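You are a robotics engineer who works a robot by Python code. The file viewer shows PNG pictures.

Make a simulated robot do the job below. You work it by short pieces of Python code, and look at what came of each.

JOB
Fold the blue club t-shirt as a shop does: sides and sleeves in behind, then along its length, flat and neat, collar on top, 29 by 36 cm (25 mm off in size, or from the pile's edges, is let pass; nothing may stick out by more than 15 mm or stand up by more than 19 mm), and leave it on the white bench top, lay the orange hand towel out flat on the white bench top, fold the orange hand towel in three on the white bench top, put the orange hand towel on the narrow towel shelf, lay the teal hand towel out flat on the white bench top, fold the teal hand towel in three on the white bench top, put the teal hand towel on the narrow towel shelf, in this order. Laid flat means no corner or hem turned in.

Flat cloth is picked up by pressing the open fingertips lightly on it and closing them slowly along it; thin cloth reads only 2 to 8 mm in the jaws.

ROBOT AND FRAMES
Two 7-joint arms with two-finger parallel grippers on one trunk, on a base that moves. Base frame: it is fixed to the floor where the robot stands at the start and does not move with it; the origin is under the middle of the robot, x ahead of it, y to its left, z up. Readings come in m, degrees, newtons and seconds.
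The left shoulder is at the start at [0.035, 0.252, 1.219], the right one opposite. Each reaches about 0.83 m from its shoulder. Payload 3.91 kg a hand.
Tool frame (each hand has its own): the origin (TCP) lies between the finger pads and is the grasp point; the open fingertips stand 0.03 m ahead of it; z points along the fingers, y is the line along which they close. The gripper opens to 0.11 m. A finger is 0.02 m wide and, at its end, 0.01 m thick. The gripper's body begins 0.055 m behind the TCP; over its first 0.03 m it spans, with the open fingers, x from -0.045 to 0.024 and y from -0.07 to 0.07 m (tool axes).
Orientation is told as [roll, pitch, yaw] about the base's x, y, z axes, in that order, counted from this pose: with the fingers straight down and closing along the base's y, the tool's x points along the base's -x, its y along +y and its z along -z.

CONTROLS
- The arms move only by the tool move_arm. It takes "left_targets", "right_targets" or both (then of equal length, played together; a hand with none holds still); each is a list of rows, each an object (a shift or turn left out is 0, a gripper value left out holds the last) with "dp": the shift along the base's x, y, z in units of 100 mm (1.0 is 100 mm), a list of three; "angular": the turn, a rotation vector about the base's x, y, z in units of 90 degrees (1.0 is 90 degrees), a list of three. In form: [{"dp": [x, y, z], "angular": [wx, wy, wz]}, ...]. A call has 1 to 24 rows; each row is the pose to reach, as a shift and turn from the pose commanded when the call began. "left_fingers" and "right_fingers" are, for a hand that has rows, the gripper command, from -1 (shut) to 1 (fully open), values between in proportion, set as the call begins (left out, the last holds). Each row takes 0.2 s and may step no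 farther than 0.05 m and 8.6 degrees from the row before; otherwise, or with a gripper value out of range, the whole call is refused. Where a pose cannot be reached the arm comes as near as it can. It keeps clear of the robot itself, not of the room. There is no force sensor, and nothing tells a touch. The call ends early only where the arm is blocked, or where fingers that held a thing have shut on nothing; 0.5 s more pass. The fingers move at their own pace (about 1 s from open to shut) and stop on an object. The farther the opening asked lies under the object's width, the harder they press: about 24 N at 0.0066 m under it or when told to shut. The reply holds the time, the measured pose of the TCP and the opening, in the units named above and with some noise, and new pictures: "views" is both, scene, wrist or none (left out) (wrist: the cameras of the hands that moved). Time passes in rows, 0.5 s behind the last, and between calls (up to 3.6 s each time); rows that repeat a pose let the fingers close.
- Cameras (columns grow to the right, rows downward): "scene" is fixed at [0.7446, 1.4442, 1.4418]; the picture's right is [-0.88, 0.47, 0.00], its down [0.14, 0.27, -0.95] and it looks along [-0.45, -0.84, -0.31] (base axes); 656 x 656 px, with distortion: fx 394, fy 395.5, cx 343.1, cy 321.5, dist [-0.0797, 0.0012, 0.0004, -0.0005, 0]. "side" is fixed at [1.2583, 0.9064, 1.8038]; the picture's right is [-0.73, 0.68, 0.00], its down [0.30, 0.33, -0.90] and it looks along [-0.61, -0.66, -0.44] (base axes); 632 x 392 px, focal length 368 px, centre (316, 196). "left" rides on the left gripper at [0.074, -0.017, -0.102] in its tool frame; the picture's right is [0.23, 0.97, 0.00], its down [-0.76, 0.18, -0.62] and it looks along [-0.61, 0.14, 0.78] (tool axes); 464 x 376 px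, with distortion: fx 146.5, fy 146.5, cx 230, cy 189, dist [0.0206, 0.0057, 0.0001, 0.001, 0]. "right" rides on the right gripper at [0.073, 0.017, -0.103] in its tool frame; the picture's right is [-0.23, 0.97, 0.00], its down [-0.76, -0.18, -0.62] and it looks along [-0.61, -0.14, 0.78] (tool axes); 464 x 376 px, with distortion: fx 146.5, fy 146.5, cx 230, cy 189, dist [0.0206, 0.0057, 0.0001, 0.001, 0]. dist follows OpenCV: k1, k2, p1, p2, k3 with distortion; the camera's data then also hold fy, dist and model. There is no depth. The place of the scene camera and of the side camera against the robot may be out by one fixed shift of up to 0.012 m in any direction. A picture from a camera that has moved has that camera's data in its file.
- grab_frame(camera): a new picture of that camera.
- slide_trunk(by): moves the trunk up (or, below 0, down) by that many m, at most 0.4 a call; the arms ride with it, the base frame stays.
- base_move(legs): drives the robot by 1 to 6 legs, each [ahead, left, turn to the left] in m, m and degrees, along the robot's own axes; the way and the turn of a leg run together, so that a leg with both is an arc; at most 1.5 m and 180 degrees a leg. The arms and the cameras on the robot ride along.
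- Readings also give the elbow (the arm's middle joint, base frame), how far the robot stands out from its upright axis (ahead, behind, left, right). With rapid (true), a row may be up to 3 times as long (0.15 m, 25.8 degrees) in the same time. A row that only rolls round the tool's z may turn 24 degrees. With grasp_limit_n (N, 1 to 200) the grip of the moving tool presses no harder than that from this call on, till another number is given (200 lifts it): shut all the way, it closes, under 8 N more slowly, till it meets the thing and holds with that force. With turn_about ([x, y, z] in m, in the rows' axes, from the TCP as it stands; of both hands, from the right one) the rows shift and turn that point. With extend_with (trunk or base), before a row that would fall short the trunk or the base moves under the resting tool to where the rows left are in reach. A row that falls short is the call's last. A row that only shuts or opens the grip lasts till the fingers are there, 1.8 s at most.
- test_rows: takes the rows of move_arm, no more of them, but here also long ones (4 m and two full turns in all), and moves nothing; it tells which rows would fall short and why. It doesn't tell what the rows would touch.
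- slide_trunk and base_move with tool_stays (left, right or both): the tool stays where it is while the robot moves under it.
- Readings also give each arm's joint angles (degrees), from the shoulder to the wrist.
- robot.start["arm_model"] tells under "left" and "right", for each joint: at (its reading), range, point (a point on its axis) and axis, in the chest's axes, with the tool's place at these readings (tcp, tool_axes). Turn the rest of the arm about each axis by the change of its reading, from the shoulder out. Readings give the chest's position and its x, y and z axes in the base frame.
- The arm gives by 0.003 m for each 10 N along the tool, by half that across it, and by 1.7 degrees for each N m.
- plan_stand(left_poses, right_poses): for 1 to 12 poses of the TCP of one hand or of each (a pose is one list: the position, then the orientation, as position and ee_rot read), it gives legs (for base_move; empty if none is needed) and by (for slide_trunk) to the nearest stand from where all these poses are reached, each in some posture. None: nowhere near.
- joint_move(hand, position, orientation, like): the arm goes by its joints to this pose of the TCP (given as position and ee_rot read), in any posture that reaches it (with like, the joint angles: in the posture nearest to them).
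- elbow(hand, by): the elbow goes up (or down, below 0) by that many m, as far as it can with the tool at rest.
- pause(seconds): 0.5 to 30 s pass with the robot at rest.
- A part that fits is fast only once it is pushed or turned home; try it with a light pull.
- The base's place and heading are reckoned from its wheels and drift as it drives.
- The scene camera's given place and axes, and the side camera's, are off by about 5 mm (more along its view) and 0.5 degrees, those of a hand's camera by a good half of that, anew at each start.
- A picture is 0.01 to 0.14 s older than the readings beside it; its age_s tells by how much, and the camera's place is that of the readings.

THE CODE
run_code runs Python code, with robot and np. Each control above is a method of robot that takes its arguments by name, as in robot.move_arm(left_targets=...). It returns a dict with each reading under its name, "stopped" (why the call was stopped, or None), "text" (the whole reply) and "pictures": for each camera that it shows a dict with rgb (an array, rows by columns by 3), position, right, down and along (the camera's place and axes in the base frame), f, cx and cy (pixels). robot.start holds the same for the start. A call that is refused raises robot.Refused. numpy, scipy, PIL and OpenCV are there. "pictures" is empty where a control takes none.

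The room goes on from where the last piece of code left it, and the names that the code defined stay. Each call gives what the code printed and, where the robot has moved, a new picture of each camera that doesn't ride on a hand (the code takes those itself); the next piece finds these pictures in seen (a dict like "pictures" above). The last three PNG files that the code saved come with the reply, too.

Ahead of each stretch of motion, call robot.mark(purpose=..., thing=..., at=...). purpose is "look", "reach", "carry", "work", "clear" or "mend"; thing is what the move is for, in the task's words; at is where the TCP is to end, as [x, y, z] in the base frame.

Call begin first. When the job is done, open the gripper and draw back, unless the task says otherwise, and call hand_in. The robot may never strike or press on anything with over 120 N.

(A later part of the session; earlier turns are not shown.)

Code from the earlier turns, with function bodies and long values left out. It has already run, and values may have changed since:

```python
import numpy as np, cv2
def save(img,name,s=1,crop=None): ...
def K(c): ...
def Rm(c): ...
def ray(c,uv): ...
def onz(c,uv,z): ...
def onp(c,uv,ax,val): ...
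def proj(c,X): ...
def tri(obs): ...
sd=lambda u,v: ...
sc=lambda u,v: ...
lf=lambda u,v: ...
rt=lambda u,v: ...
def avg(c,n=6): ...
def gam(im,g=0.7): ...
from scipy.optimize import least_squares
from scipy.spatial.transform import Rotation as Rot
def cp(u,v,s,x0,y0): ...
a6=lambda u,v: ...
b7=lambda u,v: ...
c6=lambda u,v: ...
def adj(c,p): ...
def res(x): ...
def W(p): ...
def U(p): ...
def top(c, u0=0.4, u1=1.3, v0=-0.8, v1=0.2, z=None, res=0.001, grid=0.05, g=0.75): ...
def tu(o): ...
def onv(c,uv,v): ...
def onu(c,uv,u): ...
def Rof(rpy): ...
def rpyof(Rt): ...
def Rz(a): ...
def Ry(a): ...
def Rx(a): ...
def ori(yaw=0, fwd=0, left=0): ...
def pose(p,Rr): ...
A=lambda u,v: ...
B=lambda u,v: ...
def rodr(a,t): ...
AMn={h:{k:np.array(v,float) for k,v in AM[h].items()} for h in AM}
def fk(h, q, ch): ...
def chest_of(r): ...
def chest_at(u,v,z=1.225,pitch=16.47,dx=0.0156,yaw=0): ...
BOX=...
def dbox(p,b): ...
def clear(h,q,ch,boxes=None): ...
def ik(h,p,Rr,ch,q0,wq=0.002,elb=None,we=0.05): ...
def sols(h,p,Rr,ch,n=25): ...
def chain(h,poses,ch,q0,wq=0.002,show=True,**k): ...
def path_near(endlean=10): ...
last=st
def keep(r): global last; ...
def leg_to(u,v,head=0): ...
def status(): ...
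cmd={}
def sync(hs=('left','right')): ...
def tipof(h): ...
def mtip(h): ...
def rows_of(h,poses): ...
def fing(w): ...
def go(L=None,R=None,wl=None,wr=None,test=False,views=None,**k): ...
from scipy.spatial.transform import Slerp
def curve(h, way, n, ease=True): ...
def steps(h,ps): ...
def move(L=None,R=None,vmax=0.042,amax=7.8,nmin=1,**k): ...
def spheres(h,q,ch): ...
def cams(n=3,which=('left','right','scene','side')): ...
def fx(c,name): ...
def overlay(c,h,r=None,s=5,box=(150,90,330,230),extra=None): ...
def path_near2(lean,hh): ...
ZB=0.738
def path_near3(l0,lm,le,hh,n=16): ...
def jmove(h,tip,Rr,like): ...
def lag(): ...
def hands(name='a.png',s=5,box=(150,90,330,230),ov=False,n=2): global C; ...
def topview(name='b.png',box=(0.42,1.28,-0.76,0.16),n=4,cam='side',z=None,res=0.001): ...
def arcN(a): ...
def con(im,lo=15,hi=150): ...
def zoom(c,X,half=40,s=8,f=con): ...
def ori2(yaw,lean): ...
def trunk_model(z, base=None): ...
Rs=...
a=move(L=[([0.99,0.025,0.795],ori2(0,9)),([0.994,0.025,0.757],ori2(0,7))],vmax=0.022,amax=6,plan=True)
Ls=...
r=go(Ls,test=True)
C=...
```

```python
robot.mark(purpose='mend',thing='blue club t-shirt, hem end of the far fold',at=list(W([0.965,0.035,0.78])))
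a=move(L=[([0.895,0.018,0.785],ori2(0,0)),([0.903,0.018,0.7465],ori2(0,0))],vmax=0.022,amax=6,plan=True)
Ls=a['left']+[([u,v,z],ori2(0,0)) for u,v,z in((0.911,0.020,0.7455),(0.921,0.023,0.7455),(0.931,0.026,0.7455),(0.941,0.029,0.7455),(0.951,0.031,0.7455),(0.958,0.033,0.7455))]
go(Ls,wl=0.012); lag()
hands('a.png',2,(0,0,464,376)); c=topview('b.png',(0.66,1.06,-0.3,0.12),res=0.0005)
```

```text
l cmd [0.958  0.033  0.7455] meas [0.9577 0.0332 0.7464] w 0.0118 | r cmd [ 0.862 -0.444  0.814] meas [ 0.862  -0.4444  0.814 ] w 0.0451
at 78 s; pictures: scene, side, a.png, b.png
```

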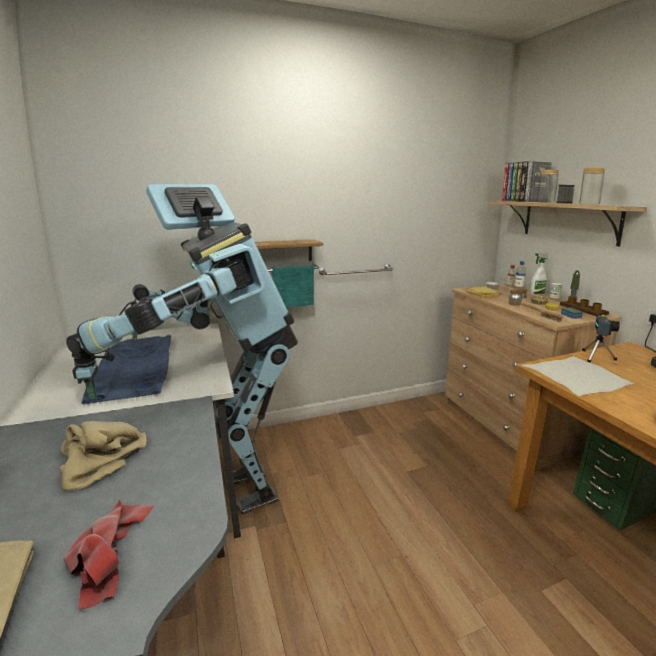

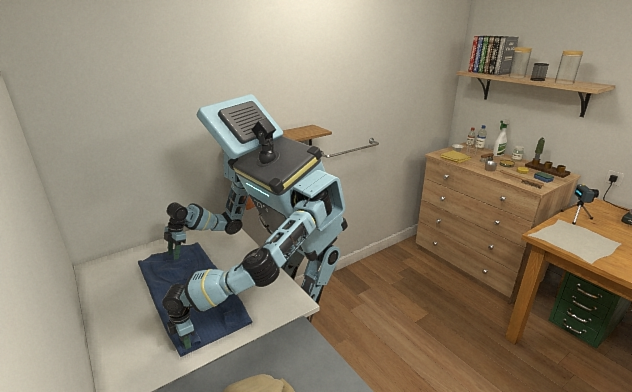

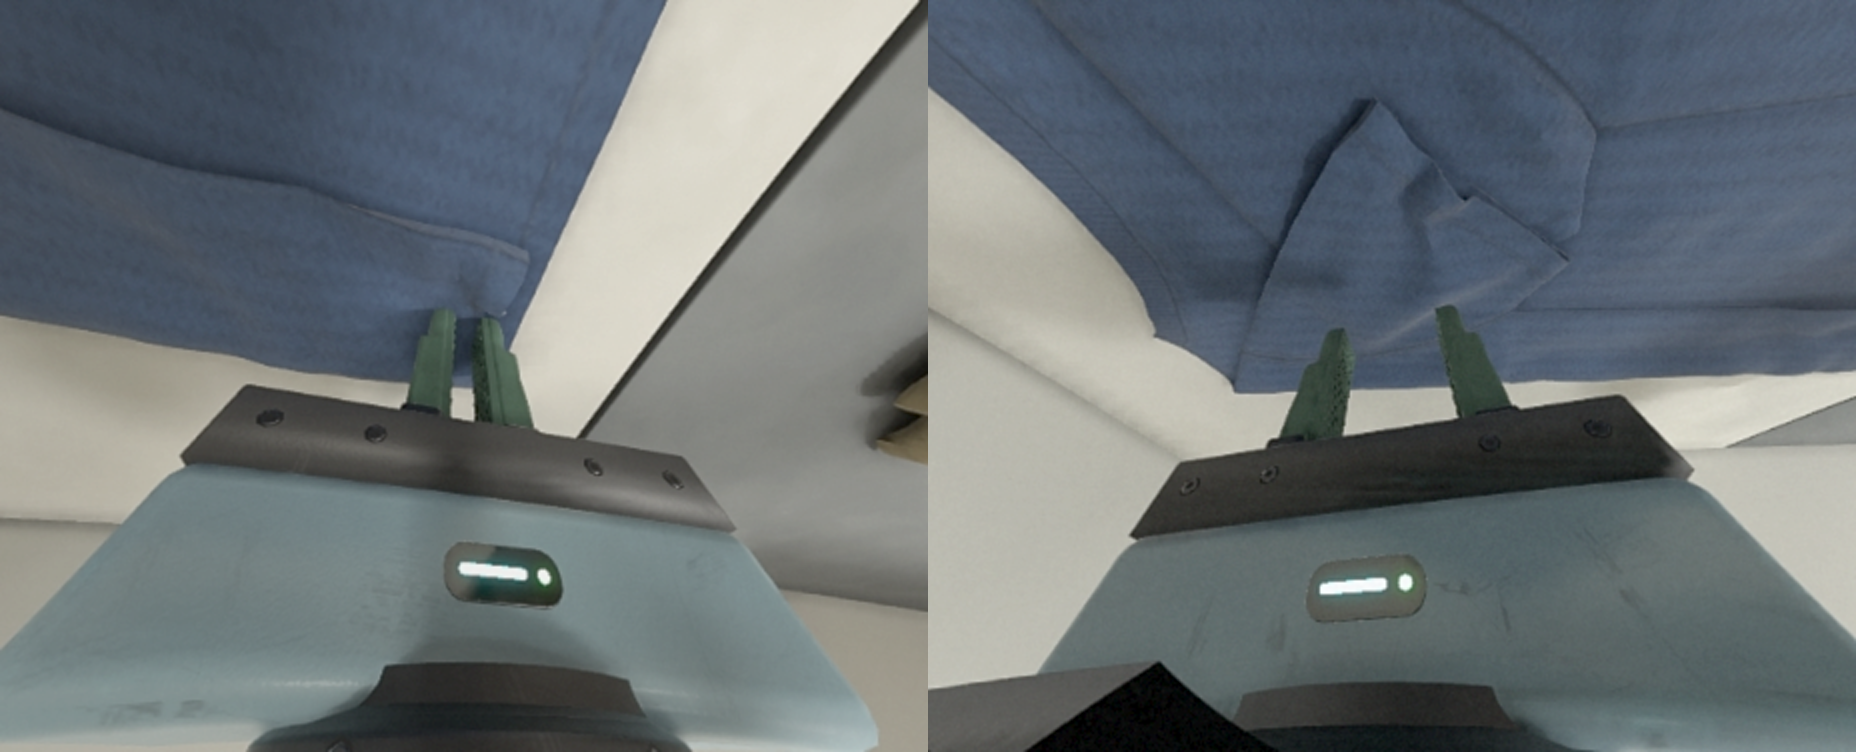

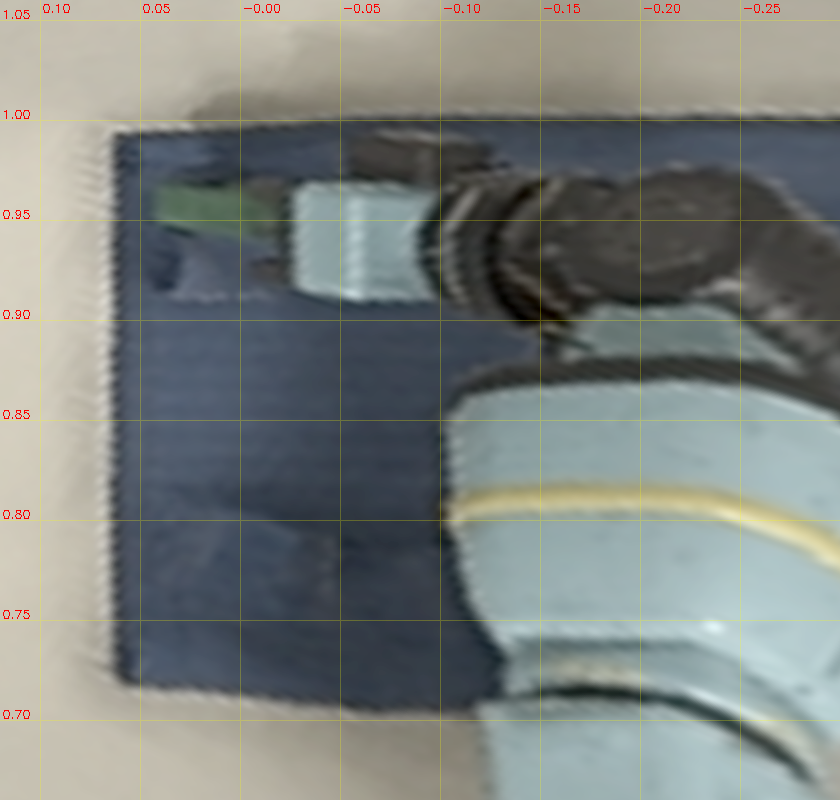

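```python
robot.mark(purpose='clear',thing='blue club t-shirt, far hem corner',at=list(W([0.93,-0.02,0.88])))
move(L=[([0.957,0.032,0.785],ori2(0,4)),([0.93,-0.02,0.85],ori2(0,15))],vmax=0.035); status()
c=topview('b.png',(0.62,1.08,-0.70,0.14),res=0.0006)
TZ=np.array([0.92,1.072,1.182,1.225,1.266]); TP=np.array([44,32.3,22.9,16.5,8]); TX=np.array([0.08,0.059,0.0345,0.015,-0.012])
def stand(u,v,hd,z): return chest_at(u,v,z=z,pitch=np.interp(z,TZ,TP),dx=np.interp(z,TZ,TX),yaw=hd)
def selfclear(qs,ch):
    S={h:spheres(h,qs[h],ch) for h in qs}; out={}
    for h in qs:
        c,r=S[h]; loc=(c[3:]-ch[0])@ch[1]
        out[h[0]+'chest']=round(float((dbox(loc,([-0.11,-0.17,-0.33],[0.125,0.17,0.13]))-r[3:]).min()),3)
        out[h[0]+'head']=round(float((dbox(loc,([0.0,-0.16,0.17],[0.2,0.16,0.40]))-r[3:]).min()),3)
    if len(qs)==2:
        (a,ra),(b,rb)=S['left'],S['right']
        out['arms']=round(float((np.linalg.norm(a[:,None]-b[None],axis=2)-ra[:,None]-rb[None]).min()),3)
    return out
def sim(seq,q0,boxes=('shelf','rail','wall','back','bench'),sub=3):
    # seq: (stand tuple, left pose, right pose, optional elbow wishes)
    q={h:np.array(q0[h],float) for h in q0}; prev=None
    for it in seq:
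        sd_,pl,pr=it[:3]; el=it[3] if len(it)>3 else {}
        worst={}; 
        for t in (np.arange(1,sub+1)/sub if prev else [1]):
            ch=stand(*(np.array(sd_) if not prev else np.array(prev[0])*(1-t)+np.array(sd_)*t)); info={}
            for k,(h,p) in enumerate((('left',pl),('right',pr))):
                tip,Rr=np.array(p[0],float),p[1]
                if prev:
                    tip=np.array(prev[k+1][0])*(1-t)+tip*t; Rr=Slerp([0,1],Rot.from_matrix([prev[k+1][1],p[1]]))(t).as_matrix()
                q[h],e,ea,eb=ik(h,tip-0.03*Rr[:,2],Rr,ch,q[h],**({'elb':np.array(el[h]),'we':0.3} if h in el else {})); info[h]=(e,ea,eb)
                for kk,vv in clear(h,q[h],ch,boxes).items(): worst[h[0]+kk]=min(worst.get(h[0]+kk,9),vv)
            for kk,vv in selfclear(q,ch).items(): worst[kk]=min(worst.get(kk,9),vv)
        print(sd_,'tight:',{k:v for k,v in worst.items() if v<0.04})
        for h,p in(('left',pl),('right',pr)): print('    ',h[0],np.round(p[0],3),q[h].round(),'err %.3f %.1f'%info[h][:2],info[h][2].round(2))
        prev=it
    return q
qnow={h:last[h+'_joint angles'] for h in cmd}
S1=(0.33,-0.19,-45,1.11); S1b=(0.35,-0.17,-20,1.22); S2=(0.38,-0.16,8,1.22); S2b=(0.38,-0.16,8,1.15)
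def PP(v,z,ll,lr,sl=0,sr=0): return ([0.987,v,z],ori(0,ll,sl)),([0.715,v,z],ori(0,lr,sr))
seq=[(S1,*PP(-0.57,0.80,32,0)),(S1,*PP(-0.57,0.746,32,0)),(S1,*PP(-0.47,0.83,32,5)),(S1b,*PP(-0.47,0.83,32,5)),(S1b,*PP(-0.285,0.99,32,15)),(S2,*PP(-0.285,0.99,32,15)),(S2,*PP(-0.15,0.88,30,10)),(S2,*PP(-0.02,0.77,25,0)),(S2,*PP(0.10,0.76,25,0,0,20))]
q=sim(seq,{'left':[110,0,-95,40,-110,70,-120],'right':[60,0,0,70,0,-100,-20]})
```

```text
t 79.8 base [ 0.3907 -0.1814] 6.7 chest [ 0.4251 -0.1796  1.1827] pitch 22.8
left tip [ 0.9303 -0.0199  0.8503] rpy [  0.1 -14.9  -0.1] w 0.0118 [ 108.   26. -103.   94. -110.   69. -114.] elb [0.71 0.23 1.14] ('back', 0.301)
right tip [ 0.862  -0.4442  0.814 ] rpy [ -0.2 -16.   13.1] w 0.0451 [  29.   15.    4.  122.   18. -112.    0.] elb [ 0.55 -0.51  0.86] ('shelf', 0.036)
(0.33, -0.19, -45, 1.11) tight: {'rrail': -0.051, 'arms': 0.036}
     l [ 0.987 -0.57   0.8  ] [ 112.    9.  -99.   48. -121.   76.  -89.] err 0.000 0.0 [ 0.81 -0.28  1.05]
     r [ 0.715 -0.57   0.8  ] [  83.   -2.  -48.   75.   40. -113.    7.] err 0.000 0.0 [ 0.42 -0.59  0.92]
(0.33, -0.19, -45, 1.11) tight: {'rrail': -0.049, 'arms': 0.031}
     l [ 0.987 -0.57   0.746] [ 107.    6. -101.   40. -123.   70.  -89.] err 0.000 0.0 [ 0.79 -0.29  1.02]
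     r [ 0.715 -0.57   0.746] [  79.   -2.  -51.   72.   37. -106.    6.] err 0.000 0.0 [ 0.41 -0.58  0.9 ]
(0.33, -0.19, -45, 1.11) tight: {'rrail': -0.039}
     l [ 0.987 -0.47   0.83 ] [ 116.   31. -101.   82. -123.   83.  -79.] err 0.000 0.0 [ 0.87 -0.17  1.08]
     r [ 0.715 -0.47   0.83 ] [  84.   -5.  -58.   88.   46. -113.   26.] err 0.000 0.0 [ 0.43 -0.58  0.92]
(0.35, -0.17, -20, 1.22) tight: {'rshelf': 0.009, 'rrail': -0.072, 'lchest': 0.015, 'arms': 0.032}
     l [ 0.987 -0.47   0.83 ] [  87.  -21.  -90.   19. -136.   56. -106.] err 0.030 6.5 [ 0.68 -0.18  1.11]
     r [ 0.715 -0.47   0.83 ] [  54.   29.  -50.  106.   45. -102.   34.] err 0.000 0.0 [ 0.43 -0.62  0.99]
(0.35, -0.17, -20, 1.22) tight: {'rshelf': 0.007, 'rrail': -0.05, 'lchest': 0.03}
     l [ 0.987 -0.285  0.99 ] [ 100.   18.  -85.   81. -129.   87.  -97.] err 0.000 0.0 [0.8  0.02 1.17]
     r [ 0.715 -0.285  0.99 ] [  80.   10.  -67.  117.   56. -113.   71.] err 0.000 0.0 [ 0.57 -0.55  1.07]
(0.38, -0.16, 8, 1.22) tight: {'rshelf': 0.01, 'lchest': 0.011, 'rhead': 0.01, 'arms': 0.038}
     l [ 0.987 -0.285  0.99 ] [ 102.  -21.  -90.   50. -125.   72. -112.] err 0.009 2.4 [ 0.7  -0.01  1.19]
     r [ 0.715 -0.285  0.99 ] [ 159.   17. -145.  142.   89.  -40.  113.] err 0.014 3.9 [ 0.68 -0.46  1.45]
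(0.38, -0.16, 8, 1.22) tight: {'lchest': 0.02, 'rchest': 0.014, 'rhead': 0.003}
     l [ 0.987 -0.15   0.88 ] [  94.   -2.  -96.   65. -129.   67. -111.] err 0.000 0.0 [0.7  0.1  1.13]
     r [ 0.715 -0.15   0.88 ] [ 134.   -4. -137.  123.   79.  -42.  132.] err 0.000 0.0 [ 0.75 -0.32  1.34]
(0.38, -0.16, 8, 1.22) tight: {'rchest': 0.013, 'rhead': 0.002, 'arms': 0.003}
     l [ 0.987 -0.02   0.77 ] [  85.   11.  -99.   62. -127.   54. -121.] err 0.000 0.0 [0.68 0.17 1.09]
     r [ 0.715 -0.02   0.77 ] [ 108.  -17. -133.   84.   97.  -47.  105.] err 0.000 0.0 [ 0.75 -0.25  1.2 ]
(0.38, -0.16, 8, 1.22) tight: {'rchest': 0.016, 'arms': 0.015}
     l [0.987 0.1   0.76 ] [  85.   24.  -99.   65. -122.   47. -132.] err 0.000 0.0 [0.65 0.24 1.09]
     r [0.715 0.1   0.76 ] [  99.  -21. -130.   69.   90.  -33.  103.] err 0.000 0.0 [ 0.72 -0.22  1.15]
at 80 s; pictures: scene, side, b.png
```

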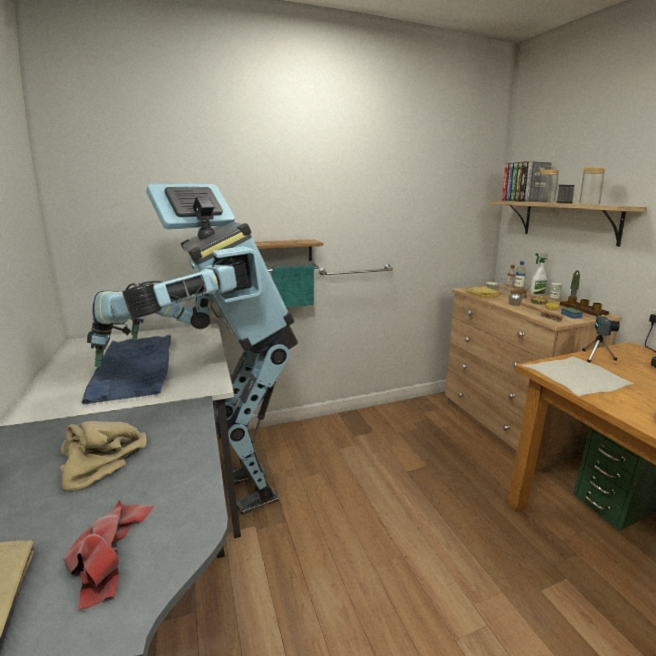

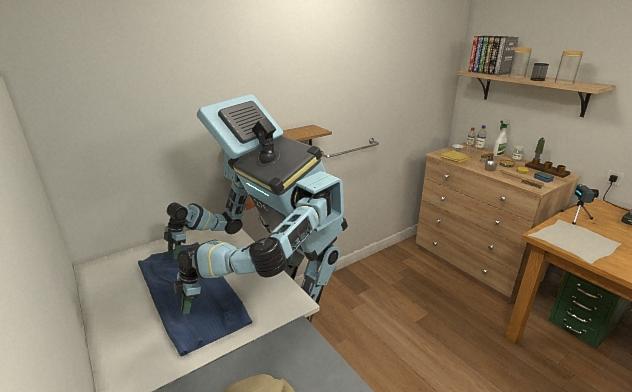

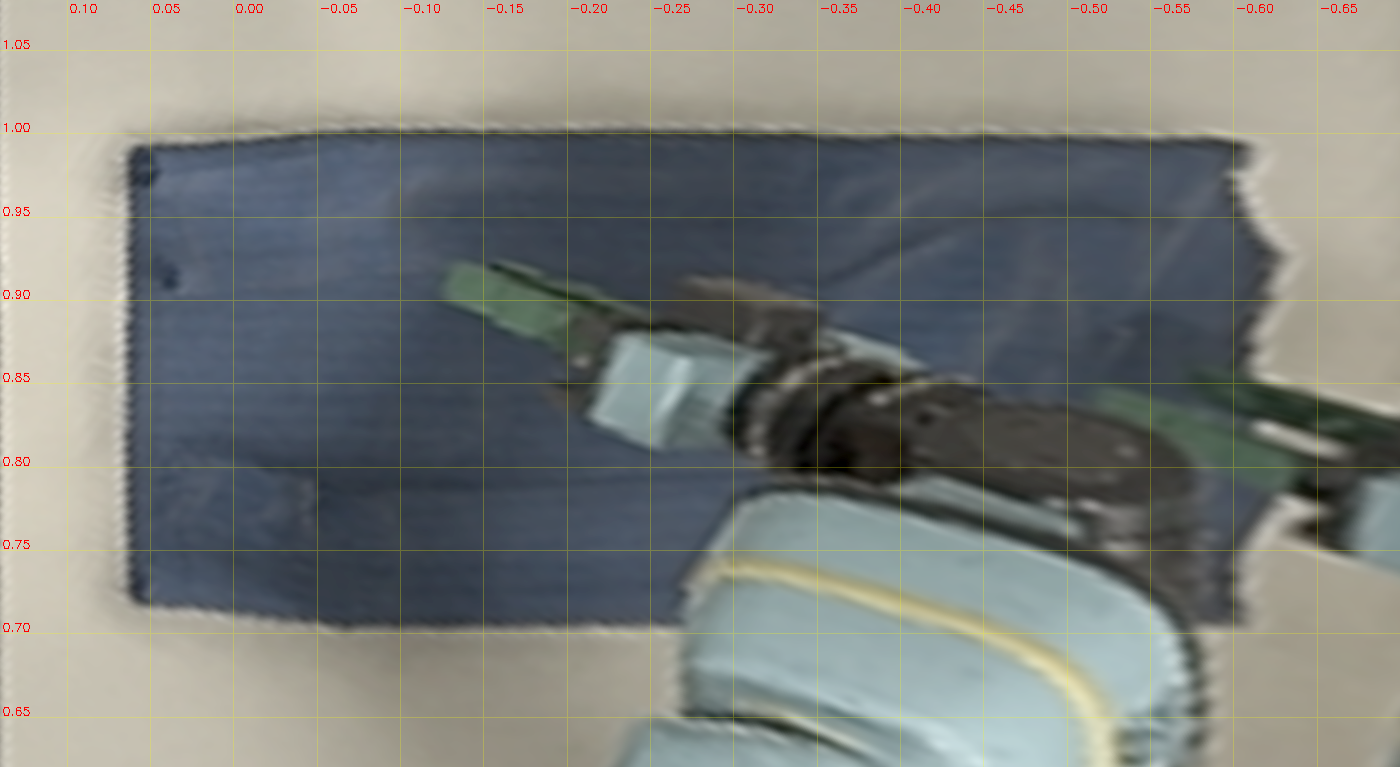

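```python
def ikc(h,tip,Rr,ch,q0,other=None,m=0.05,jm=10,wq=0.01):
    lo,hi=AMn[h]['range'].T; p=np.array(tip)-0.03*Rr[:,2]
    def f(q):
        a,b,ps=fk(h,q,ch); c,r=spheres(h,q,ch)
        pen=[np.maximum(0,m-(dbox(c[1:11],BOX[k])-r[1:11])) for k in('shelf','rail','wall','bench')]
        loc=(c[3:]-ch[0])@ch[1]
        pen.append(np.maximum(0,m-(dbox(loc,([-0.11,-0.17,-0.33],[0.125,0.17,0.13]))-r[3:])))
        pen.append(np.maximum(0,m-(dbox(loc,([0.0,-0.16,0.17],[0.2,0.16,0.40]))-r[3:])))
        if other is not None: pen.append(np.maximum(0,m-(np.linalg.norm(c[:,None]-other[0][None],axis=2)-r[:,None]-other[1][None]).min(1)))
        return np.concatenate([(a-p)*30,Rot.from_matrix(b@Rr.T).as_rotvec()*6,np.radians(q-q0)*wq,np.concatenate(pen)*1.5,np.radians(np.maximum(0,lo+jm-q)+np.maximum(0,q-hi+jm))*0.4])
    s=least_squares(f,np.clip(q0,lo+1.1,hi-1.1),bounds=(lo+1,hi-1),x_scale=30.,max_nfev=60)
    a,b,ps=fk(h,s.x,ch); return s.x,np.linalg.norm(a-p),np.degrees(Rot.from_matrix(b@Rr.T).magnitude()),ps[3]
def best(seq,q0):
    q={h:np.array(q0[h],float) for h in q0}; out=[]
    for sd_,pl,pr in seq:
        ch=stand(*sd_); info={}; worst={}
        for h,p in(('right',pr),('left',pl)):
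            q[h],e,ea,eb=ikc(h,p[0],p[1],ch,q[h],spheres('right',q['right'],ch) if h=='left' else None); info[h]=(e,ea,eb)
            for kk,vv in clear(h,q[h],ch).items(): worst[h[0]+kk]=vv
        worst.update(selfclear(q,ch))
        print(sd_,np.round(pl[0][1:],2),{k:v for k,v in worst.items() if v<0.04 and 'bench' not in k or v<0.02})
        print('     ',' '.join('%s %s e%.3f %s'%(h[0],q[h].round().astype(int),info[h][0],info[h][2].round(2)) for h in q)); out.append(dict(q))
    return out
q00={'left':[110,0,-95,40,-110,70,-120],'right':[40,0,0,100,0,-90,-20]}
for S1,S2 in [((0.32,-0.19,-48,1.11),(0.27,-0.10,-8,1.11)),((0.30,-0.21,-55,1.11),(0.24,-0.12,-15,1.11))]:
    seq=[(S1,*PP(-0.57,0.746,33,30)),(S1,*PP(-0.45,0.85,33,30)),(S1,*PP(-0.35,0.935,33,33)),(S1,*PP(-0.285,0.99,35,35)),(S2,*PP(-0.35,0.935,33,33)),(S2,*PP(-0.285,0.99,35,35)),(S2,*PP(-0.15,0.88,33,30)),(S2,*PP(-0.02,0.77,33,30)),(S2,*PP(0.10,0.76,33,30,0,15))]
    o=best(seq,q00); print()
```

```text
(0.32, -0.19, -48, 1.11) [-0.57  0.75] {'rrail': 0.029, 'rchest': 0.014}
      l [ 107   12 -101   46 -124   71  -86] e0.000 [ 0.8  -0.28  1.02] r [ 53 -10 -27  93  12 -90 -16] e0.000 [ 0.34 -0.48  0.81]
(0.32, -0.19, -48, 1.11) [-0.45  0.85] {'rrail': 0.037, 'rchest': 0.02}
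      l [ 118   40 -100   90 -123   85  -78] e0.000 [ 0.88 -0.15  1.09] r [  63  -11  -47  106   17 -105   11] e0.000 [ 0.37 -0.5   0.84]
(0.32, -0.19, -48, 1.11) [-0.35  0.94] {'rrail': 0.023, 'rchest': 0.021, 'rhead': -0.017}
      l [ 127   58  -97  109 -119   94  -82] e0.000 [ 0.88 -0.04  1.12] r [  80  -17  -60  109   28 -111   36] e0.000 [ 0.43 -0.51  0.91]
(0.32, -0.19, -48, 1.11) [-0.28  0.99] {'rrail': 0.025, 'rchest': -0.031, 'rhead': -0.039}
      l [ 133   69  -94  118 -116   99  -87] e0.000 [0.87 0.02 1.13] r [  97  -22  -66  106   41 -108   55] e0.001 [ 0.48 -0.52  1.  ]
(0.27, -0.1, -8, 1.11) [-0.35  0.94] {'rrail': -0.012, 'lchest': -0.01, 'lhead': -0.002, 'rhead': 0.017}
      l [ 120  -22  -89   28 -120   65 -118] e0.036 [ 0.65 -0.05  1.1 ] r [  76   36  -37  137   46 -114   54] e0.000 [ 0.5  -0.57  0.93]
(0.27, -0.1, -8, 1.11) [-0.28  0.99] {'rrail': 0.039, 'lchest': -0.019, 'lhead': -0.024, 'rhead': -0.035, 'arms': 0.038}
      l [ 124  -22  -81   22 -122   74 -126] e0.007 [ 0.64 -0.05  1.13] r [ 107   36  -63  134   61 -107   77] e0.000 [ 0.56 -0.57  1.06]
(0.27, -0.1, -8, 1.11) [-0.15  0.88] {'rhead': 0.036}
      l [ 113    8  -86   64 -127   76 -113] e0.000 [0.7  0.11 1.07] r [ 101   13  -80  121   47 -105   88] e0.000 [ 0.61 -0.45  1.  ]
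(0.27, -0.1, -8, 1.11) [-0.02  0.77] {'rchest': 0.039}
      l [ 103   27  -90   76 -133   65 -112] e0.000 [0.69 0.22 1.02] r [ 90  -7 -90  95  32 -97  90] e0.000 [ 0.6  -0.33  0.94]
(0.27, -0.1, -8, 1.11) [0.1  0.76] {'rchest': 0.017}
      l [ 102   43  -90   83 -131   57 -119] e0.000 [0.65 0.31 1.02] r [ 88 -20 -91  79  29 -80  96] e0.000 [ 0.58 -0.26  0.94]

(0.3, -0.21, -55, 1.11) [-0.57  0.75] {'rrail': 0.024, 'rchest': 0.005}
      l [ 107   30 -100   63 -127   74  -80] e0.000 [ 0.83 -0.28  1.03] r [ 58 -16 -35  81  12 -85 -14] e0.000 [ 0.32 -0.49  0.84]
(0.3, -0.21, -55, 1.11) [-0.45  0.85] {'rrail': 0.026, 'rchest': 0.012}
      l [ 116   56  -97   98 -126   86  -78] e0.000 [ 0.88 -0.15  1.09] r [ 68 -17 -55  95  21 -99  14] e0.000 [ 0.35 -0.51  0.87]
(0.3, -0.21, -55, 1.11) [-0.35  0.94] {'rrail': -0.003, 'rchest': 0.014, 'rhead': -0.011}
      l [ 124   74  -93  115 -121   95  -86] e0.000 [ 0.87 -0.04  1.11] r [  90  -22  -69   98   37 -100   42] e0.000 [ 0.41 -0.54  0.96]
(0.3, -0.21, -55, 1.11) [-0.28  0.99] {'rshelf': -0.045, 'rrail': 0.016, 'rchest': -0.044, 'rhead': -0.051}
      l [ 130   85  -88  122 -118  100  -93] e0.000 [0.85 0.02 1.11] r [127 -22 -83  97  66 -77  67] e0.008 [ 0.43 -0.56  1.14]
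(0.24, -0.12, -15, 1.11) [-0.35  0.94] {'rshelf': 0.004, 'rrail': -0.042, 'lchest': -0.011, 'lhead': -0.004, 'arms': 0.039}
      l [ 119  -22  -82   11 -124   66 -128] e0.018 [ 0.62 -0.12  1.11] r [118  38 -85 123  60 -83  71] e0.000 [ 0.47 -0.63  1.1 ]
(0.24, -0.12, -15, 1.11) [-0.28  0.99] {'rrail': 0.026, 'lchest': 0.012, 'lhead': 0.011, 'rhead': -0.001, 'arms': 0.03}
      l [ 115  -11  -51   34 -154   85 -130] e0.000 [ 0.66 -0.06  1.1 ] r [ 101   19  -58  121   50 -110   65] e0.000 [ 0.52 -0.54  1.01]
(0.24, -0.12, -15, 1.11) [-0.15  0.88] {}
      l [  99   17  -60   70 -145   86 -123] e0.000 [0.69 0.1  1.  ] r [  94    0  -73  106   38 -105   73] e0.000 [ 0.54 -0.43  0.97]
(0.24, -0.12, -15, 1.11) [-0.02  0.77] {'rchest': 0.019}
      l [  87   35  -62   79 -144   72 -124] e0.000 [0.66 0.21 0.96] r [ 90 -19 -90  79  32 -89  81] e0.000 [ 0.53 -0.32  0.95]
(0.24, -0.12, -15, 1.11) [0.1  0.76] {'rchest': 0.013}
      l [  80   49  -56   83 -138   65 -133] e0.000 [0.62 0.28 0.96] r [ 85 -22 -90  74  28 -68  87] e0.029 [ 0.52 -0.3   0.93]
at 80 s; pictures: none, as the robot has not moved
```

```python
S1=(0.305,-0.195,-48,1.11); S1u=(0.305,-0.195,-48,1.245); S2=(0.30,-0.16,-28,1.245); S3=(0.36,-0.15,0,1.245)
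seq=[(S1,*PP(-0.57,0.746,35,30)),(S1,*PP(-0.45,0.85,35,30)),(S1u,*PP(-0.45,0.85,35,30)),(S1u,*PP(-0.39,0.90,38,30)),(S2,*PP(-0.39,0.90,38,30)),(S2,*PP(-0.285,0.985,42,30)),(S2,*PP(-0.19,0.915,40,30)),(S3,*PP(-0.19,0.915,40,30)),(S3,*PP(-0.02,0.77,35,25)),(S3,*PP(0.10,0.76,35,25,0,15))]
o=best(seq,q00)
print()
S2=(0.29,-0.19,-35,1.245); S3=(0.33,-0.13,-8,1.245)
seq=[(S1,*PP(-0.57,0.746,35,30)),(S1,*PP(-0.47,0.83,35,30)),((0.29,-0.19,-35,1.11),*PP(-0.47,0.83,35,30)),(S2,*PP(-0.42,0.875,38,30)),(S2,*PP(-0.285,0.985,42,30)),(S2,*PP(-0.24,0.955,42,30)),(S3,*PP(-0.24,0.955,42,30)),(S3,*PP(-0.02,0.77,35,25)),(S3,*PP(0.10,0.76,35,25,0,15))]
o=best(seq,q00)
```

```text
(0.305, -0.195, -48, 1.11) [-0.57  0.75] {'rrail': 0.028, 'rchest': 0.011}
      l [ 107   13 -102   45 -126   70  -86] e0.000 [ 0.79 -0.29  1.02] r [ 55 -12 -27  90  11 -89 -16] e0.000 [ 0.33 -0.48  0.82]
(0.305, -0.195, -48, 1.11) [-0.45  0.85] {'rrail': 0.037, 'rchest': 0.018}
      l [ 118   41 -101   89 -125   84  -78] e0.000 [ 0.86 -0.15  1.09] r [  64  -13  -47  103   17 -104   11] e0.000 [ 0.37 -0.5   0.85]
(0.305, -0.195, -48, 1.245) [-0.45  0.85] {'rrail': 0.032, 'rchest': 0.015}
      l [  90   28 -107   62 -128   66  -79] e0.000 [ 0.8  -0.18  1.16] r [ 49  -3 -58  83  23 -76  14] e0.000 [ 0.31 -0.51  0.99]
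(0.305, -0.195, -48, 1.245) [-0.39  0.9 ] {'rrail': 0.031, 'rchest': 0.014}
      l [  95   41 -109   84 -133   73  -73] e0.000 [ 0.83 -0.11  1.2 ] r [ 54  -6 -65  90  25 -83  25] e0.000 [ 0.33 -0.51  1.01]
(0.3, -0.16, -28, 1.245) [-0.39  0.9 ] {}
      l [  90   -2 -103   35 -126   61  -98] e0.000 [ 0.7  -0.14  1.16] r [ 40   7 -43 107  16 -93  21] e0.000 [ 0.35 -0.49  0.96]
(0.3, -0.16, -28, 1.245) [-0.28  0.98] {}
      l [ 101   25 -104   79 -132   74  -86] e0.000 [0.77 0.   1.23] r [  59    1  -61  108   25 -104   45] e0.000 [ 0.43 -0.49  1.02]
(0.3, -0.16, -28, 1.245) [-0.19  0.92] {'rchest': 0.035}
      l [  96   38 -108   89 -138   67  -83] e0.000 [0.77 0.08 1.2 ] r [ 73  -6 -88  96  33 -87  71] e0.000 [ 0.48 -0.47  1.08]
(0.36, -0.15, 0, 1.245) [-0.19  0.92] {}
      l [  93   -1 -105   66 -135   62  -95] e0.000 [0.71 0.07 1.18] r [  71   21  -90  128   30 -105   98] e0.000 [ 0.66 -0.49  1.07]
(0.36, -0.15, 0, 1.245) [-0.02  0.77] {'rchest': 0.022}
      l [  82   17 -111   64 -140   44  -99] e0.000 [0.68 0.17 1.12] r [  76  -13 -115   81   41  -77  111] e0.000 [ 0.66 -0.3   1.09]
(0.36, -0.15, 0, 1.245) [0.1  0.76] {'rchest': -0.015}
      l [  83   30 -114   67 -139   34 -104] e0.000 [0.66 0.24 1.13] r [ 58 -22 -98  60  22 -66 100] e0.001 [ 0.59 -0.25  1.03]

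(0.305, -0.195, -48, 1.11) [-0.57  0.75] {'rrail': 0.028, 'rchest': 0.011}
      l [ 107   13 -102   45 -126   70  -86] e0.000 [ 0.79 -0.29  1.02] r [ 55 -12 -27  90  11 -89 -16] e0.000 [ 0.33 -0.48  0.82]
(0.305, -0.195, -48, 1.11) [-0.47  0.83] {'rrail': 0.037, 'rchest': 0.018}
      l [ 116   37 -101   84 -126   82  -78] e0.000 [ 0.86 -0.17  1.08] r [  62  -11  -45  101   16 -101    7] e0.000 [ 0.36 -0.5   0.84]
(0.29, -0.19, -35, 1.11) [-0.47  0.83] {'rrail': 0.038, 'rchest': 0.028}
      l [ 115   12 -100   58 -124   76  -91] e0.000 [ 0.79 -0.18  1.07] r [  57   -5  -34  111   12 -106    7] e0.000 [ 0.37 -0.5   0.82]
(0.29, -0.19, -35, 1.245) [-0.42  0.88] {'rrail': 0.035, 'rchest': 0.023}
      l [  90   10 -106   45 -127   62  -90] e0.000 [ 0.73 -0.16  1.16] r [ 43   1 -48  95  16 -86  17] e0.000 [ 0.33 -0.5   0.96]
(0.29, -0.19, -35, 1.245) [-0.28  0.98] {'rchest': 0.02}
      l [ 103   40 -107   91 -133   75  -82] e0.000 [0.79 0.01 1.24] r [ 63  -9 -67  99  26 -99  45] e0.000 [ 0.42 -0.49  1.04]
(0.29, -0.19, -35, 1.245) [-0.24  0.96] {'rchest': 0.019}
      l [ 101   47 -109   96 -138   72  -80] e0.000 [0.78 0.04 1.22] r [ 68 -11 -78  94  30 -92  56] e0.000 [ 0.44 -0.49  1.07]
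(0.33, -0.13, -8, 1.245) [-0.24  0.96] {}
      l [  94   -2 -100   58 -135   67  -97] e0.000 [0.7  0.03 1.19] r [  59   23  -67  128   27 -107   70] e0.000 [ 0.54 -0.52  1.03]
(0.33, -0.13, -8, 1.245) [-0.02  0.77] {'rchest': 0.015}
      l [  80   23 -106   65 -141   46  -98] e0.000 [0.69 0.18 1.11] r [  72  -15 -110   74   38  -74   98] e0.000 [ 0.6  -0.31  1.07]
(0.33, -0.13, -8, 1.245) [0.1  0.76] {'rchest': -0.023}
      l [  80   37 -108   69 -141   36 -103] e0.000 [0.67 0.26 1.12] r [ 53 -22 -91  59  18 -62  87] e0.011 [ 0.53 -0.26  1.01]
at 80 s; pictures: none, as the robot has not moved
```

```python
Sn=(0.3907,-0.1814,6.7,1.183); S1h=(0.305,-0.195,-48,1.183)
pl0=(tipof('left'),cmd['left'][1]); pr0=(tipof('right'),cmd['right'][1])
pl1=([1.0,-0.22,0.86],ori(0,35)); pr1=([0.80,-0.47,0.84],ori(0,30))
seq=[(Sn,pl0,pr0),(Sn,pl1,pr1),((0.35,-0.188,-20,1.183),pl1,pr1),(S1h,pl1,pr1),(S1h,([0.99,-0.50,0.87],ori(0,35)),([0.72,-0.55,0.86],ori(0,30))),(S1,([0.99,-0.50,0.80],ori(0,35)),([0.72,-0.55,0.79],ori(0,30))),(S1,*PP(-0.57,0.75,35,30))]
q=sim(seq,{h:last[h+'_joint angles'] for h in cmd})
```

```text
(0.3907, -0.1814, 6.7, 1.183) tight: {'rshelf': 0.038}
     l [ 0.93 -0.02  0.85] [ 108.   26. -103.   93. -110.   69. -113.] err 0.000 0.0 [0.71 0.23 1.14]
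     r [ 0.862 -0.444  0.814] [  29.   15.    4.  122.   19. -112.   -0.] err 0.000 0.0 [ 0.55 -0.51  0.86]
(0.3907, -0.1814, 6.7, 1.183) tight: {'rshelf': 0.038, 'rbench': 0.036, 'lchest': 0.036, 'rchest': 0.038}
     l [ 1.   -0.22  0.86] [ 105.   -6. -104.   68. -129.   66.  -98.] err 0.000 0.0 [0.74 0.05 1.12]
     r [ 0.8  -0.47  0.84] [  13.    4.   15.  142.    9. -103.   -2.] err 0.001 0.1 [ 0.45 -0.46  0.84]
(0.35, -0.188, -20, 1.183) tight: {'rshelf': 0.02, 'rbench': 0.035, 'rchest': 0.003}
     l [ 1.   -0.22  0.86] [ 108.   31. -107.   94. -133.   72.  -83.] err 0.000 0.0 [0.82 0.07 1.14]
     r [ 0.8  -0.47  0.84] [ 37.  -6. -14. 113.   1. -99.  -5.] err 0.000 0.0 [ 0.43 -0.44  0.86]
(0.305, -0.195, -48, 1.183) tight: {'rshelf': 0.027, 'rchest': -0.013}
     l [ 1.   -0.22  0.86] [ 109.   75. -111.  113. -138.   72.  -79.] err 0.000 0.0 [0.84 0.06 1.16]
     r [ 0.8  -0.47  0.84] [ 61. -21. -41.  69.  12. -81.  -0.] err 0.000 0.0 [ 0.39 -0.46  0.95]
(0.305, -0.195, -48, 1.183) tight: {'rrail': 0.024, 'rchest': 0.005}
     l [ 0.99 -0.5   0.87] [ 107.   28. -103.   68. -125.   76.  -81.] err 0.000 0.0 [ 0.83 -0.21  1.14]
     r [ 0.72 -0.55  0.86] [ 56.  -8. -35.  90.  18. -91.  -6.] err 0.000 0.0 [ 0.33 -0.51  0.92]
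(0.305, -0.195, -48, 1.11) tight: {'rrail': 0.022, 'rchest': 0.022}
     l [ 0.99 -0.5   0.8 ] [ 113.   31. -102.   74. -127.   79.  -79.] err 0.000 0.0 [ 0.84 -0.2   1.06]
     r [ 0.72 -0.55  0.79] [ 61.  -8. -35.  94.  17. -94.  -5.] err 0.000 0.0 [ 0.34 -0.51  0.83]
(0.305, -0.195, -48, 1.11) tight: {'rrail': 0.012, 'rchest': 0.026}
     l [ 0.987 -0.57   0.75 ] [ 107.   13. -101.   45. -126.   70.  -86.] err 0.000 0.0 [ 0.79 -0.29  1.03]
     r [ 0.715 -0.57   0.75 ] [ 58.  -6. -34.  90.  18. -88.  -8.] err 0.000 0.0 [ 0.32 -0.52  0.83]
at 80 s; pictures: none, as the robot has not moved
```

```python
robot.mark(purpose='reach',thing='blue club t-shirt, shoulder corners',at=list(W([0.715,-0.57,0.78])))
move(L=[([1.0,-0.20,0.875],ori2(12,35))],R=[([0.85,-0.43,0.865],ori2(18,29))],wl=0.045,wr=0.045); status()
r=keep(robot.base_move(legs=[leg_to(0.335,-0.19,-30)],tool_stays='both')); sync(); status()
```

```text
t 81.4 base [ 0.3907 -0.1814] 6.7 chest [ 0.4249 -0.1798  1.1827] pitch 22.8
left tip [ 1.0003 -0.1999  0.8756] rpy [  0.4 -35.1  12. ] w 0.0448 [ 107.   -7. -104.   68. -127.   74.  -89.] elb [0.74 0.04 1.13] ('back', 0.255)
right tip [ 0.8504 -0.43    0.8654] rpy [ -0.1 -28.8  18. ] w 0.0451 [  24.   15.    7.  135.   23. -108.   -2.] elb [ 0.52 -0.51  0.86] ('shelf', 0.036)
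t 87.3 base [ 0.3342 -0.1937] -28.6 chest [ 0.3656 -0.2095  1.1821] pitch 22.9
left tip [ 1.0002 -0.1856  0.8752] rpy [ -0.1 -35.2  13.3] w 0.0448 [ 110.   46. -107.  102. -131.   80.  -72.] elb [0.83 0.07 1.15] ('back', 0.254)
right tip [ 0.8546 -0.4193  0.865 ] rpy [  0.1 -28.9  18.9] w 0.0451 [ 58. -10. -29.  86.  17. -93. -11.] elb [ 0.48 -0.48  0.92] ('shelf', 0.024)
at 87 s; pictures: scene, side
```

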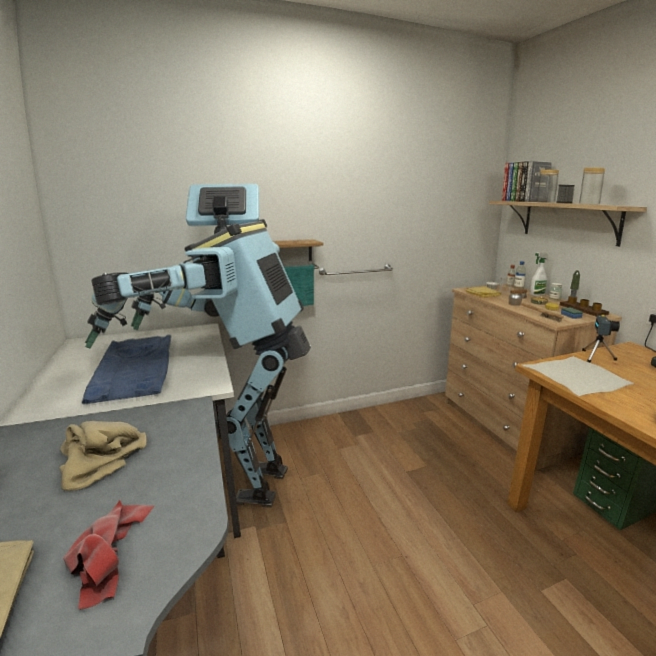

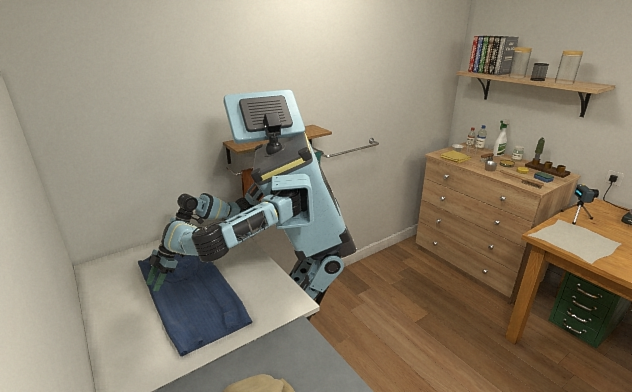

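```python
r=keep(robot.base_move(legs=[leg_to(0.305,-0.188,-47)])); sync(); status()
if not r['stopped']:
    ch=stand(0.305,-0.188,-47,1.115)
    a=move(L=[([0.99,-0.52,0.875],ori(0,35))],R=[([0.717,-0.55,0.865],ori(0,30))],plan=True)
    chain('left',a['left'][-1:],chest_of(last),last['left_joint angles']); chain('right',a['right'][-1:],chest_of(last),last['right_joint angles'])
    hands('a.png',2,(0,0,464,376)); c=fx(avg('side',3),'side'); save(gam(c['rgb']),'b.png',4,(100,70,380,392))
```

```text
t 89.0 base [ 0.3068 -0.187 ] -46.4 chest [ 0.3302 -0.212   1.1822] pitch 22.9
left tip [ 0.9421 -0.3828  0.8757] rpy [ -0.1 -35.2  -4.4] w 0.0448 [ 110.   46. -107.  102. -131.   80.  -72.] elb [ 0.86 -0.08  1.15] ('wall', 0.29)
right tip [ 0.7326 -0.5606  0.8654] rpy [  0.1 -28.9   1.1] w 0.0451 [ 58. -10. -29.  86.  17. -93. -11.] elb [ 0.36 -0.5   0.92] ('rail', 0.024)
l [ 0.99  -0.52   0.875] [ 107.   20. -102.   58. -124.   75.  -85.] 0.0 0.0 [ 0.81 -0.23  1.13] ('wall', 0.149)
r [ 0.717 -0.55   0.865] [ 55.  -9. -30.  92.  16. -94.  -9.] 0.0 0.0 [ 0.34 -0.49  0.91] ('rail', 0.033)
at 89 s; pictures: scene, side, a.png, b.png
```

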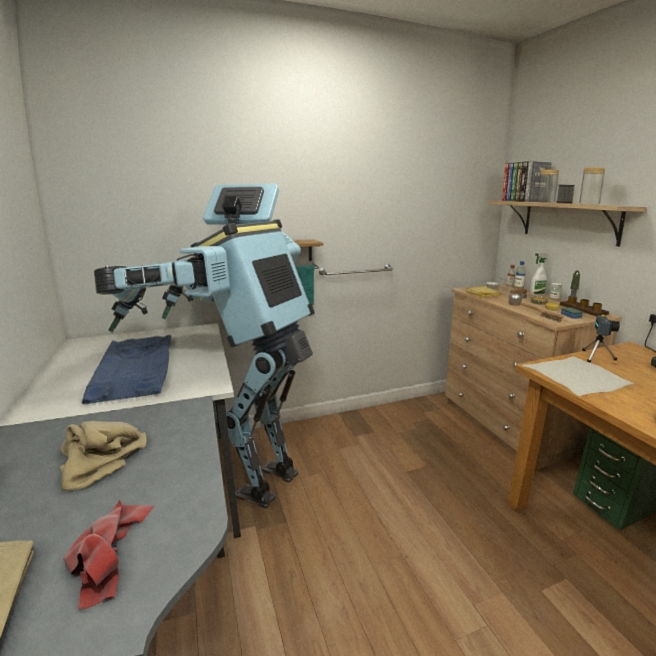

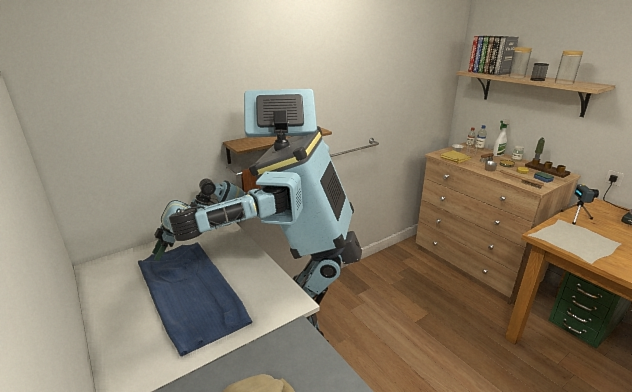

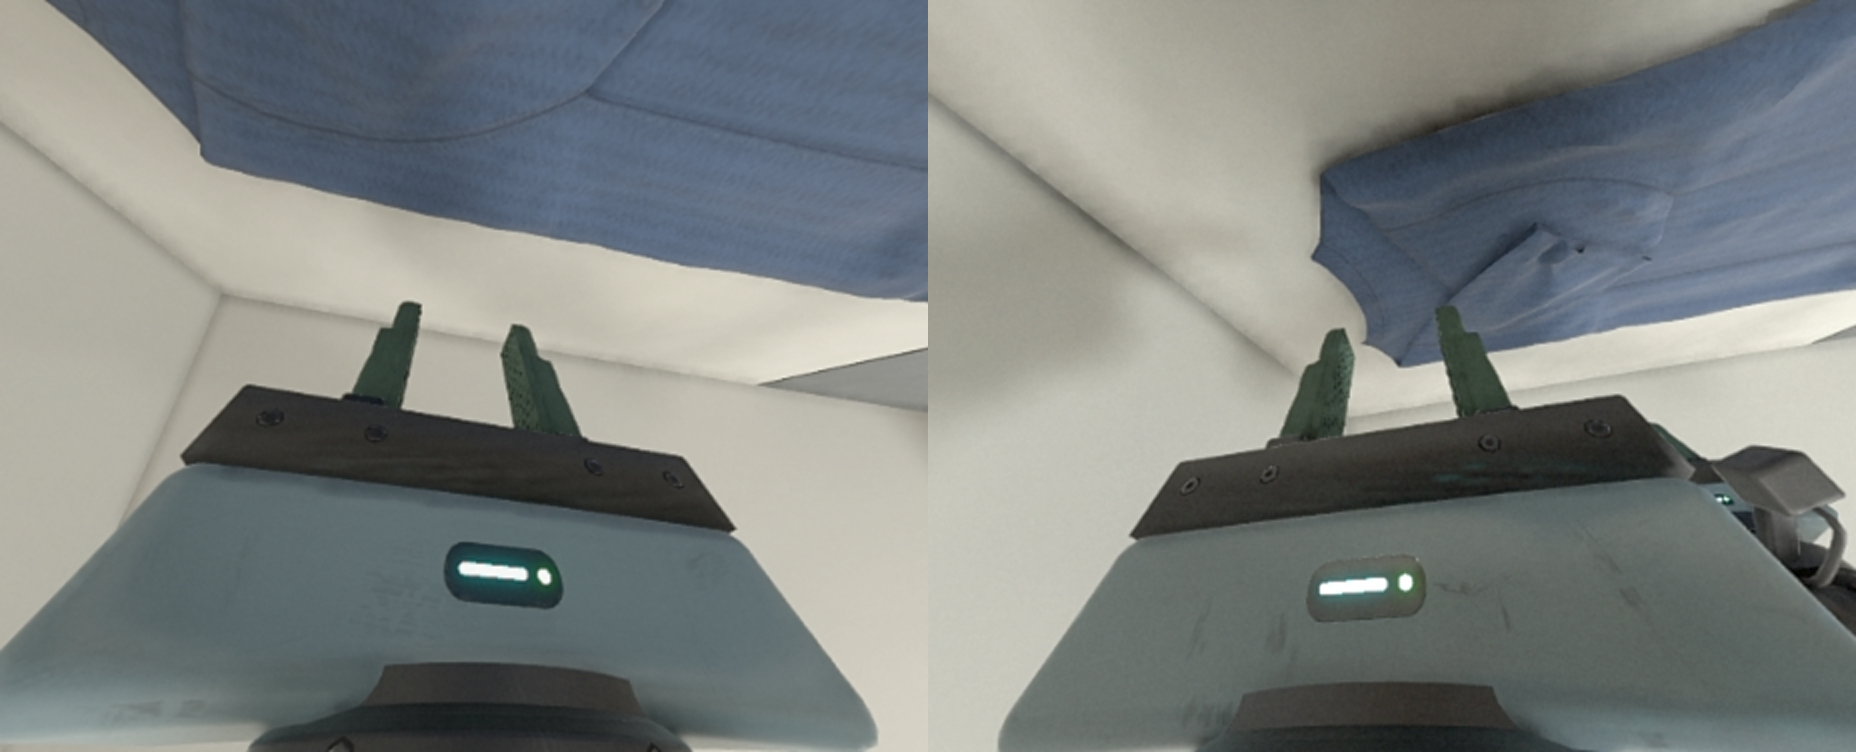

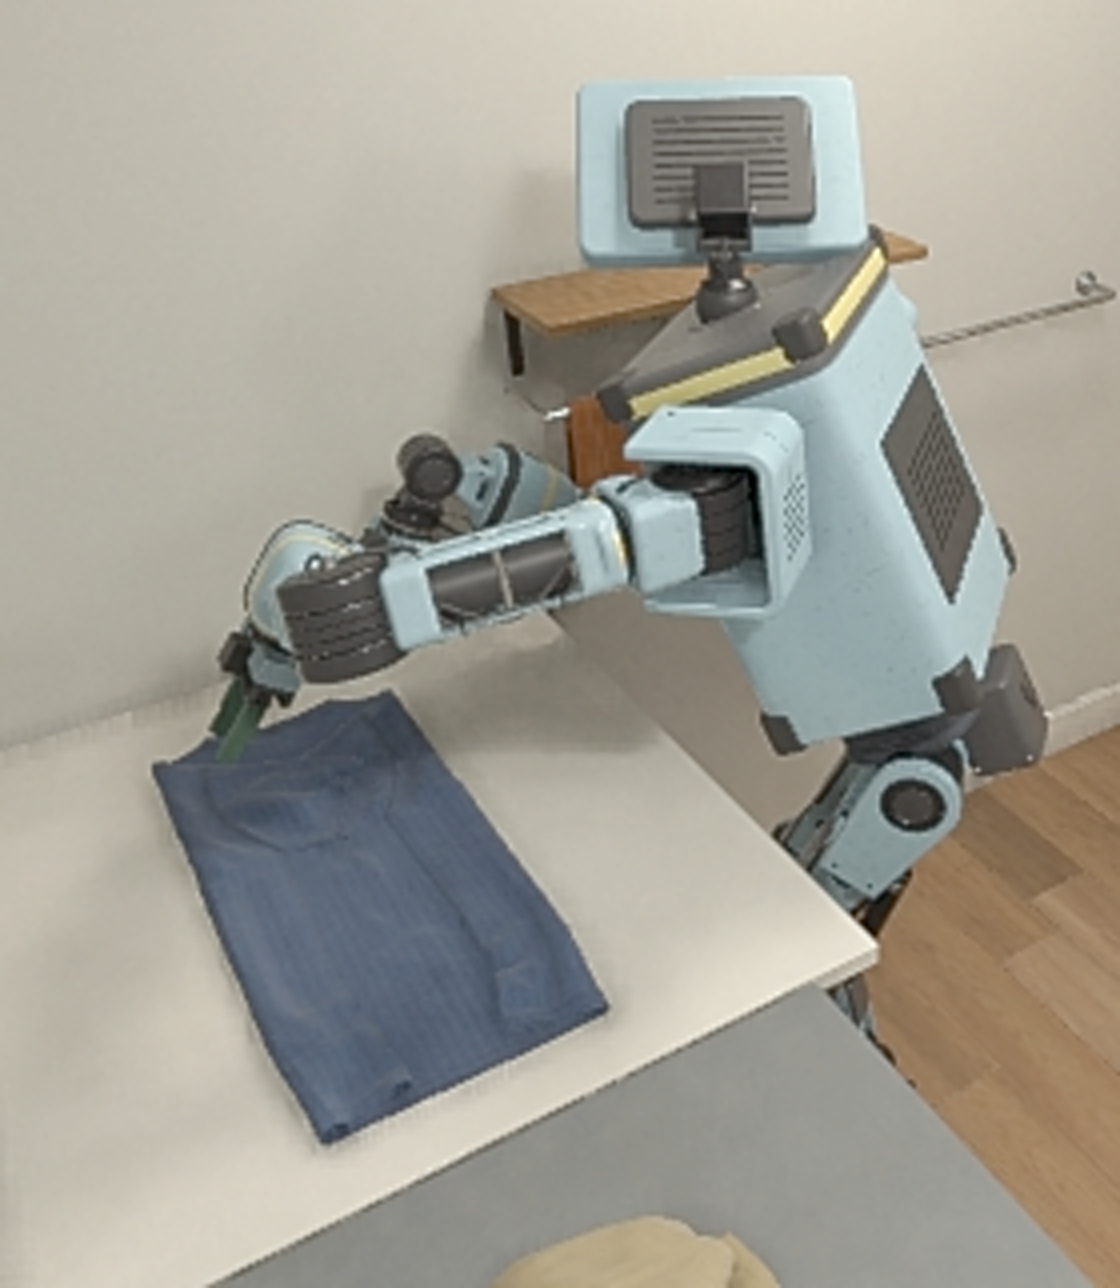

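```python
C=cams(4)
bx=(0.66,1.28,-0.78,-0.10)
save(np.hstack([top(C['left'],*bx,z=0.744,res=0.0008,grid=0.05),top(C['right'],*bx,z=0.744,res=0.0008,grid=0.05)]),'a.png')
save(top(C['side'],*bx,z=0.744,res=0.0008,grid=0.05),'b.png')
print('far corner',tu([(C['left'],lf(203,157)),(C['right'],rt(1400,365))]), U(onz(C['side'],cp(152,767,4,100,70),0.746)))
print('near corner',U(onz(C['right'],rt(1320,172),0.746)), U(onz(C['side'],cp(390,690,4,100,70),0.746)))
print('near neck',U(onz(C['right'],rt(1312,258),0.742)), U(onz(C['side'],cp(330,698,4,100,70),0.742)))
print('wall corner',U(onz(C['left'],lf(222,293),ZB)))
```

```text
far corner (array([ 0.9884, -0.5825,  0.7568]), [0.0027, 0.0027]) [ 0.9955 -0.5947  0.746 ]
near corner [ 0.7182 -0.592   0.746 ] [ 0.7082 -0.5942  0.746 ]
near neck [ 0.7839 -0.6273  0.742 ] [ 0.776  -0.6265  0.742 ]
wall corner [ 1.2396 -0.7353  0.738 ]
at 89 s; pictures: a.png, b.png
```

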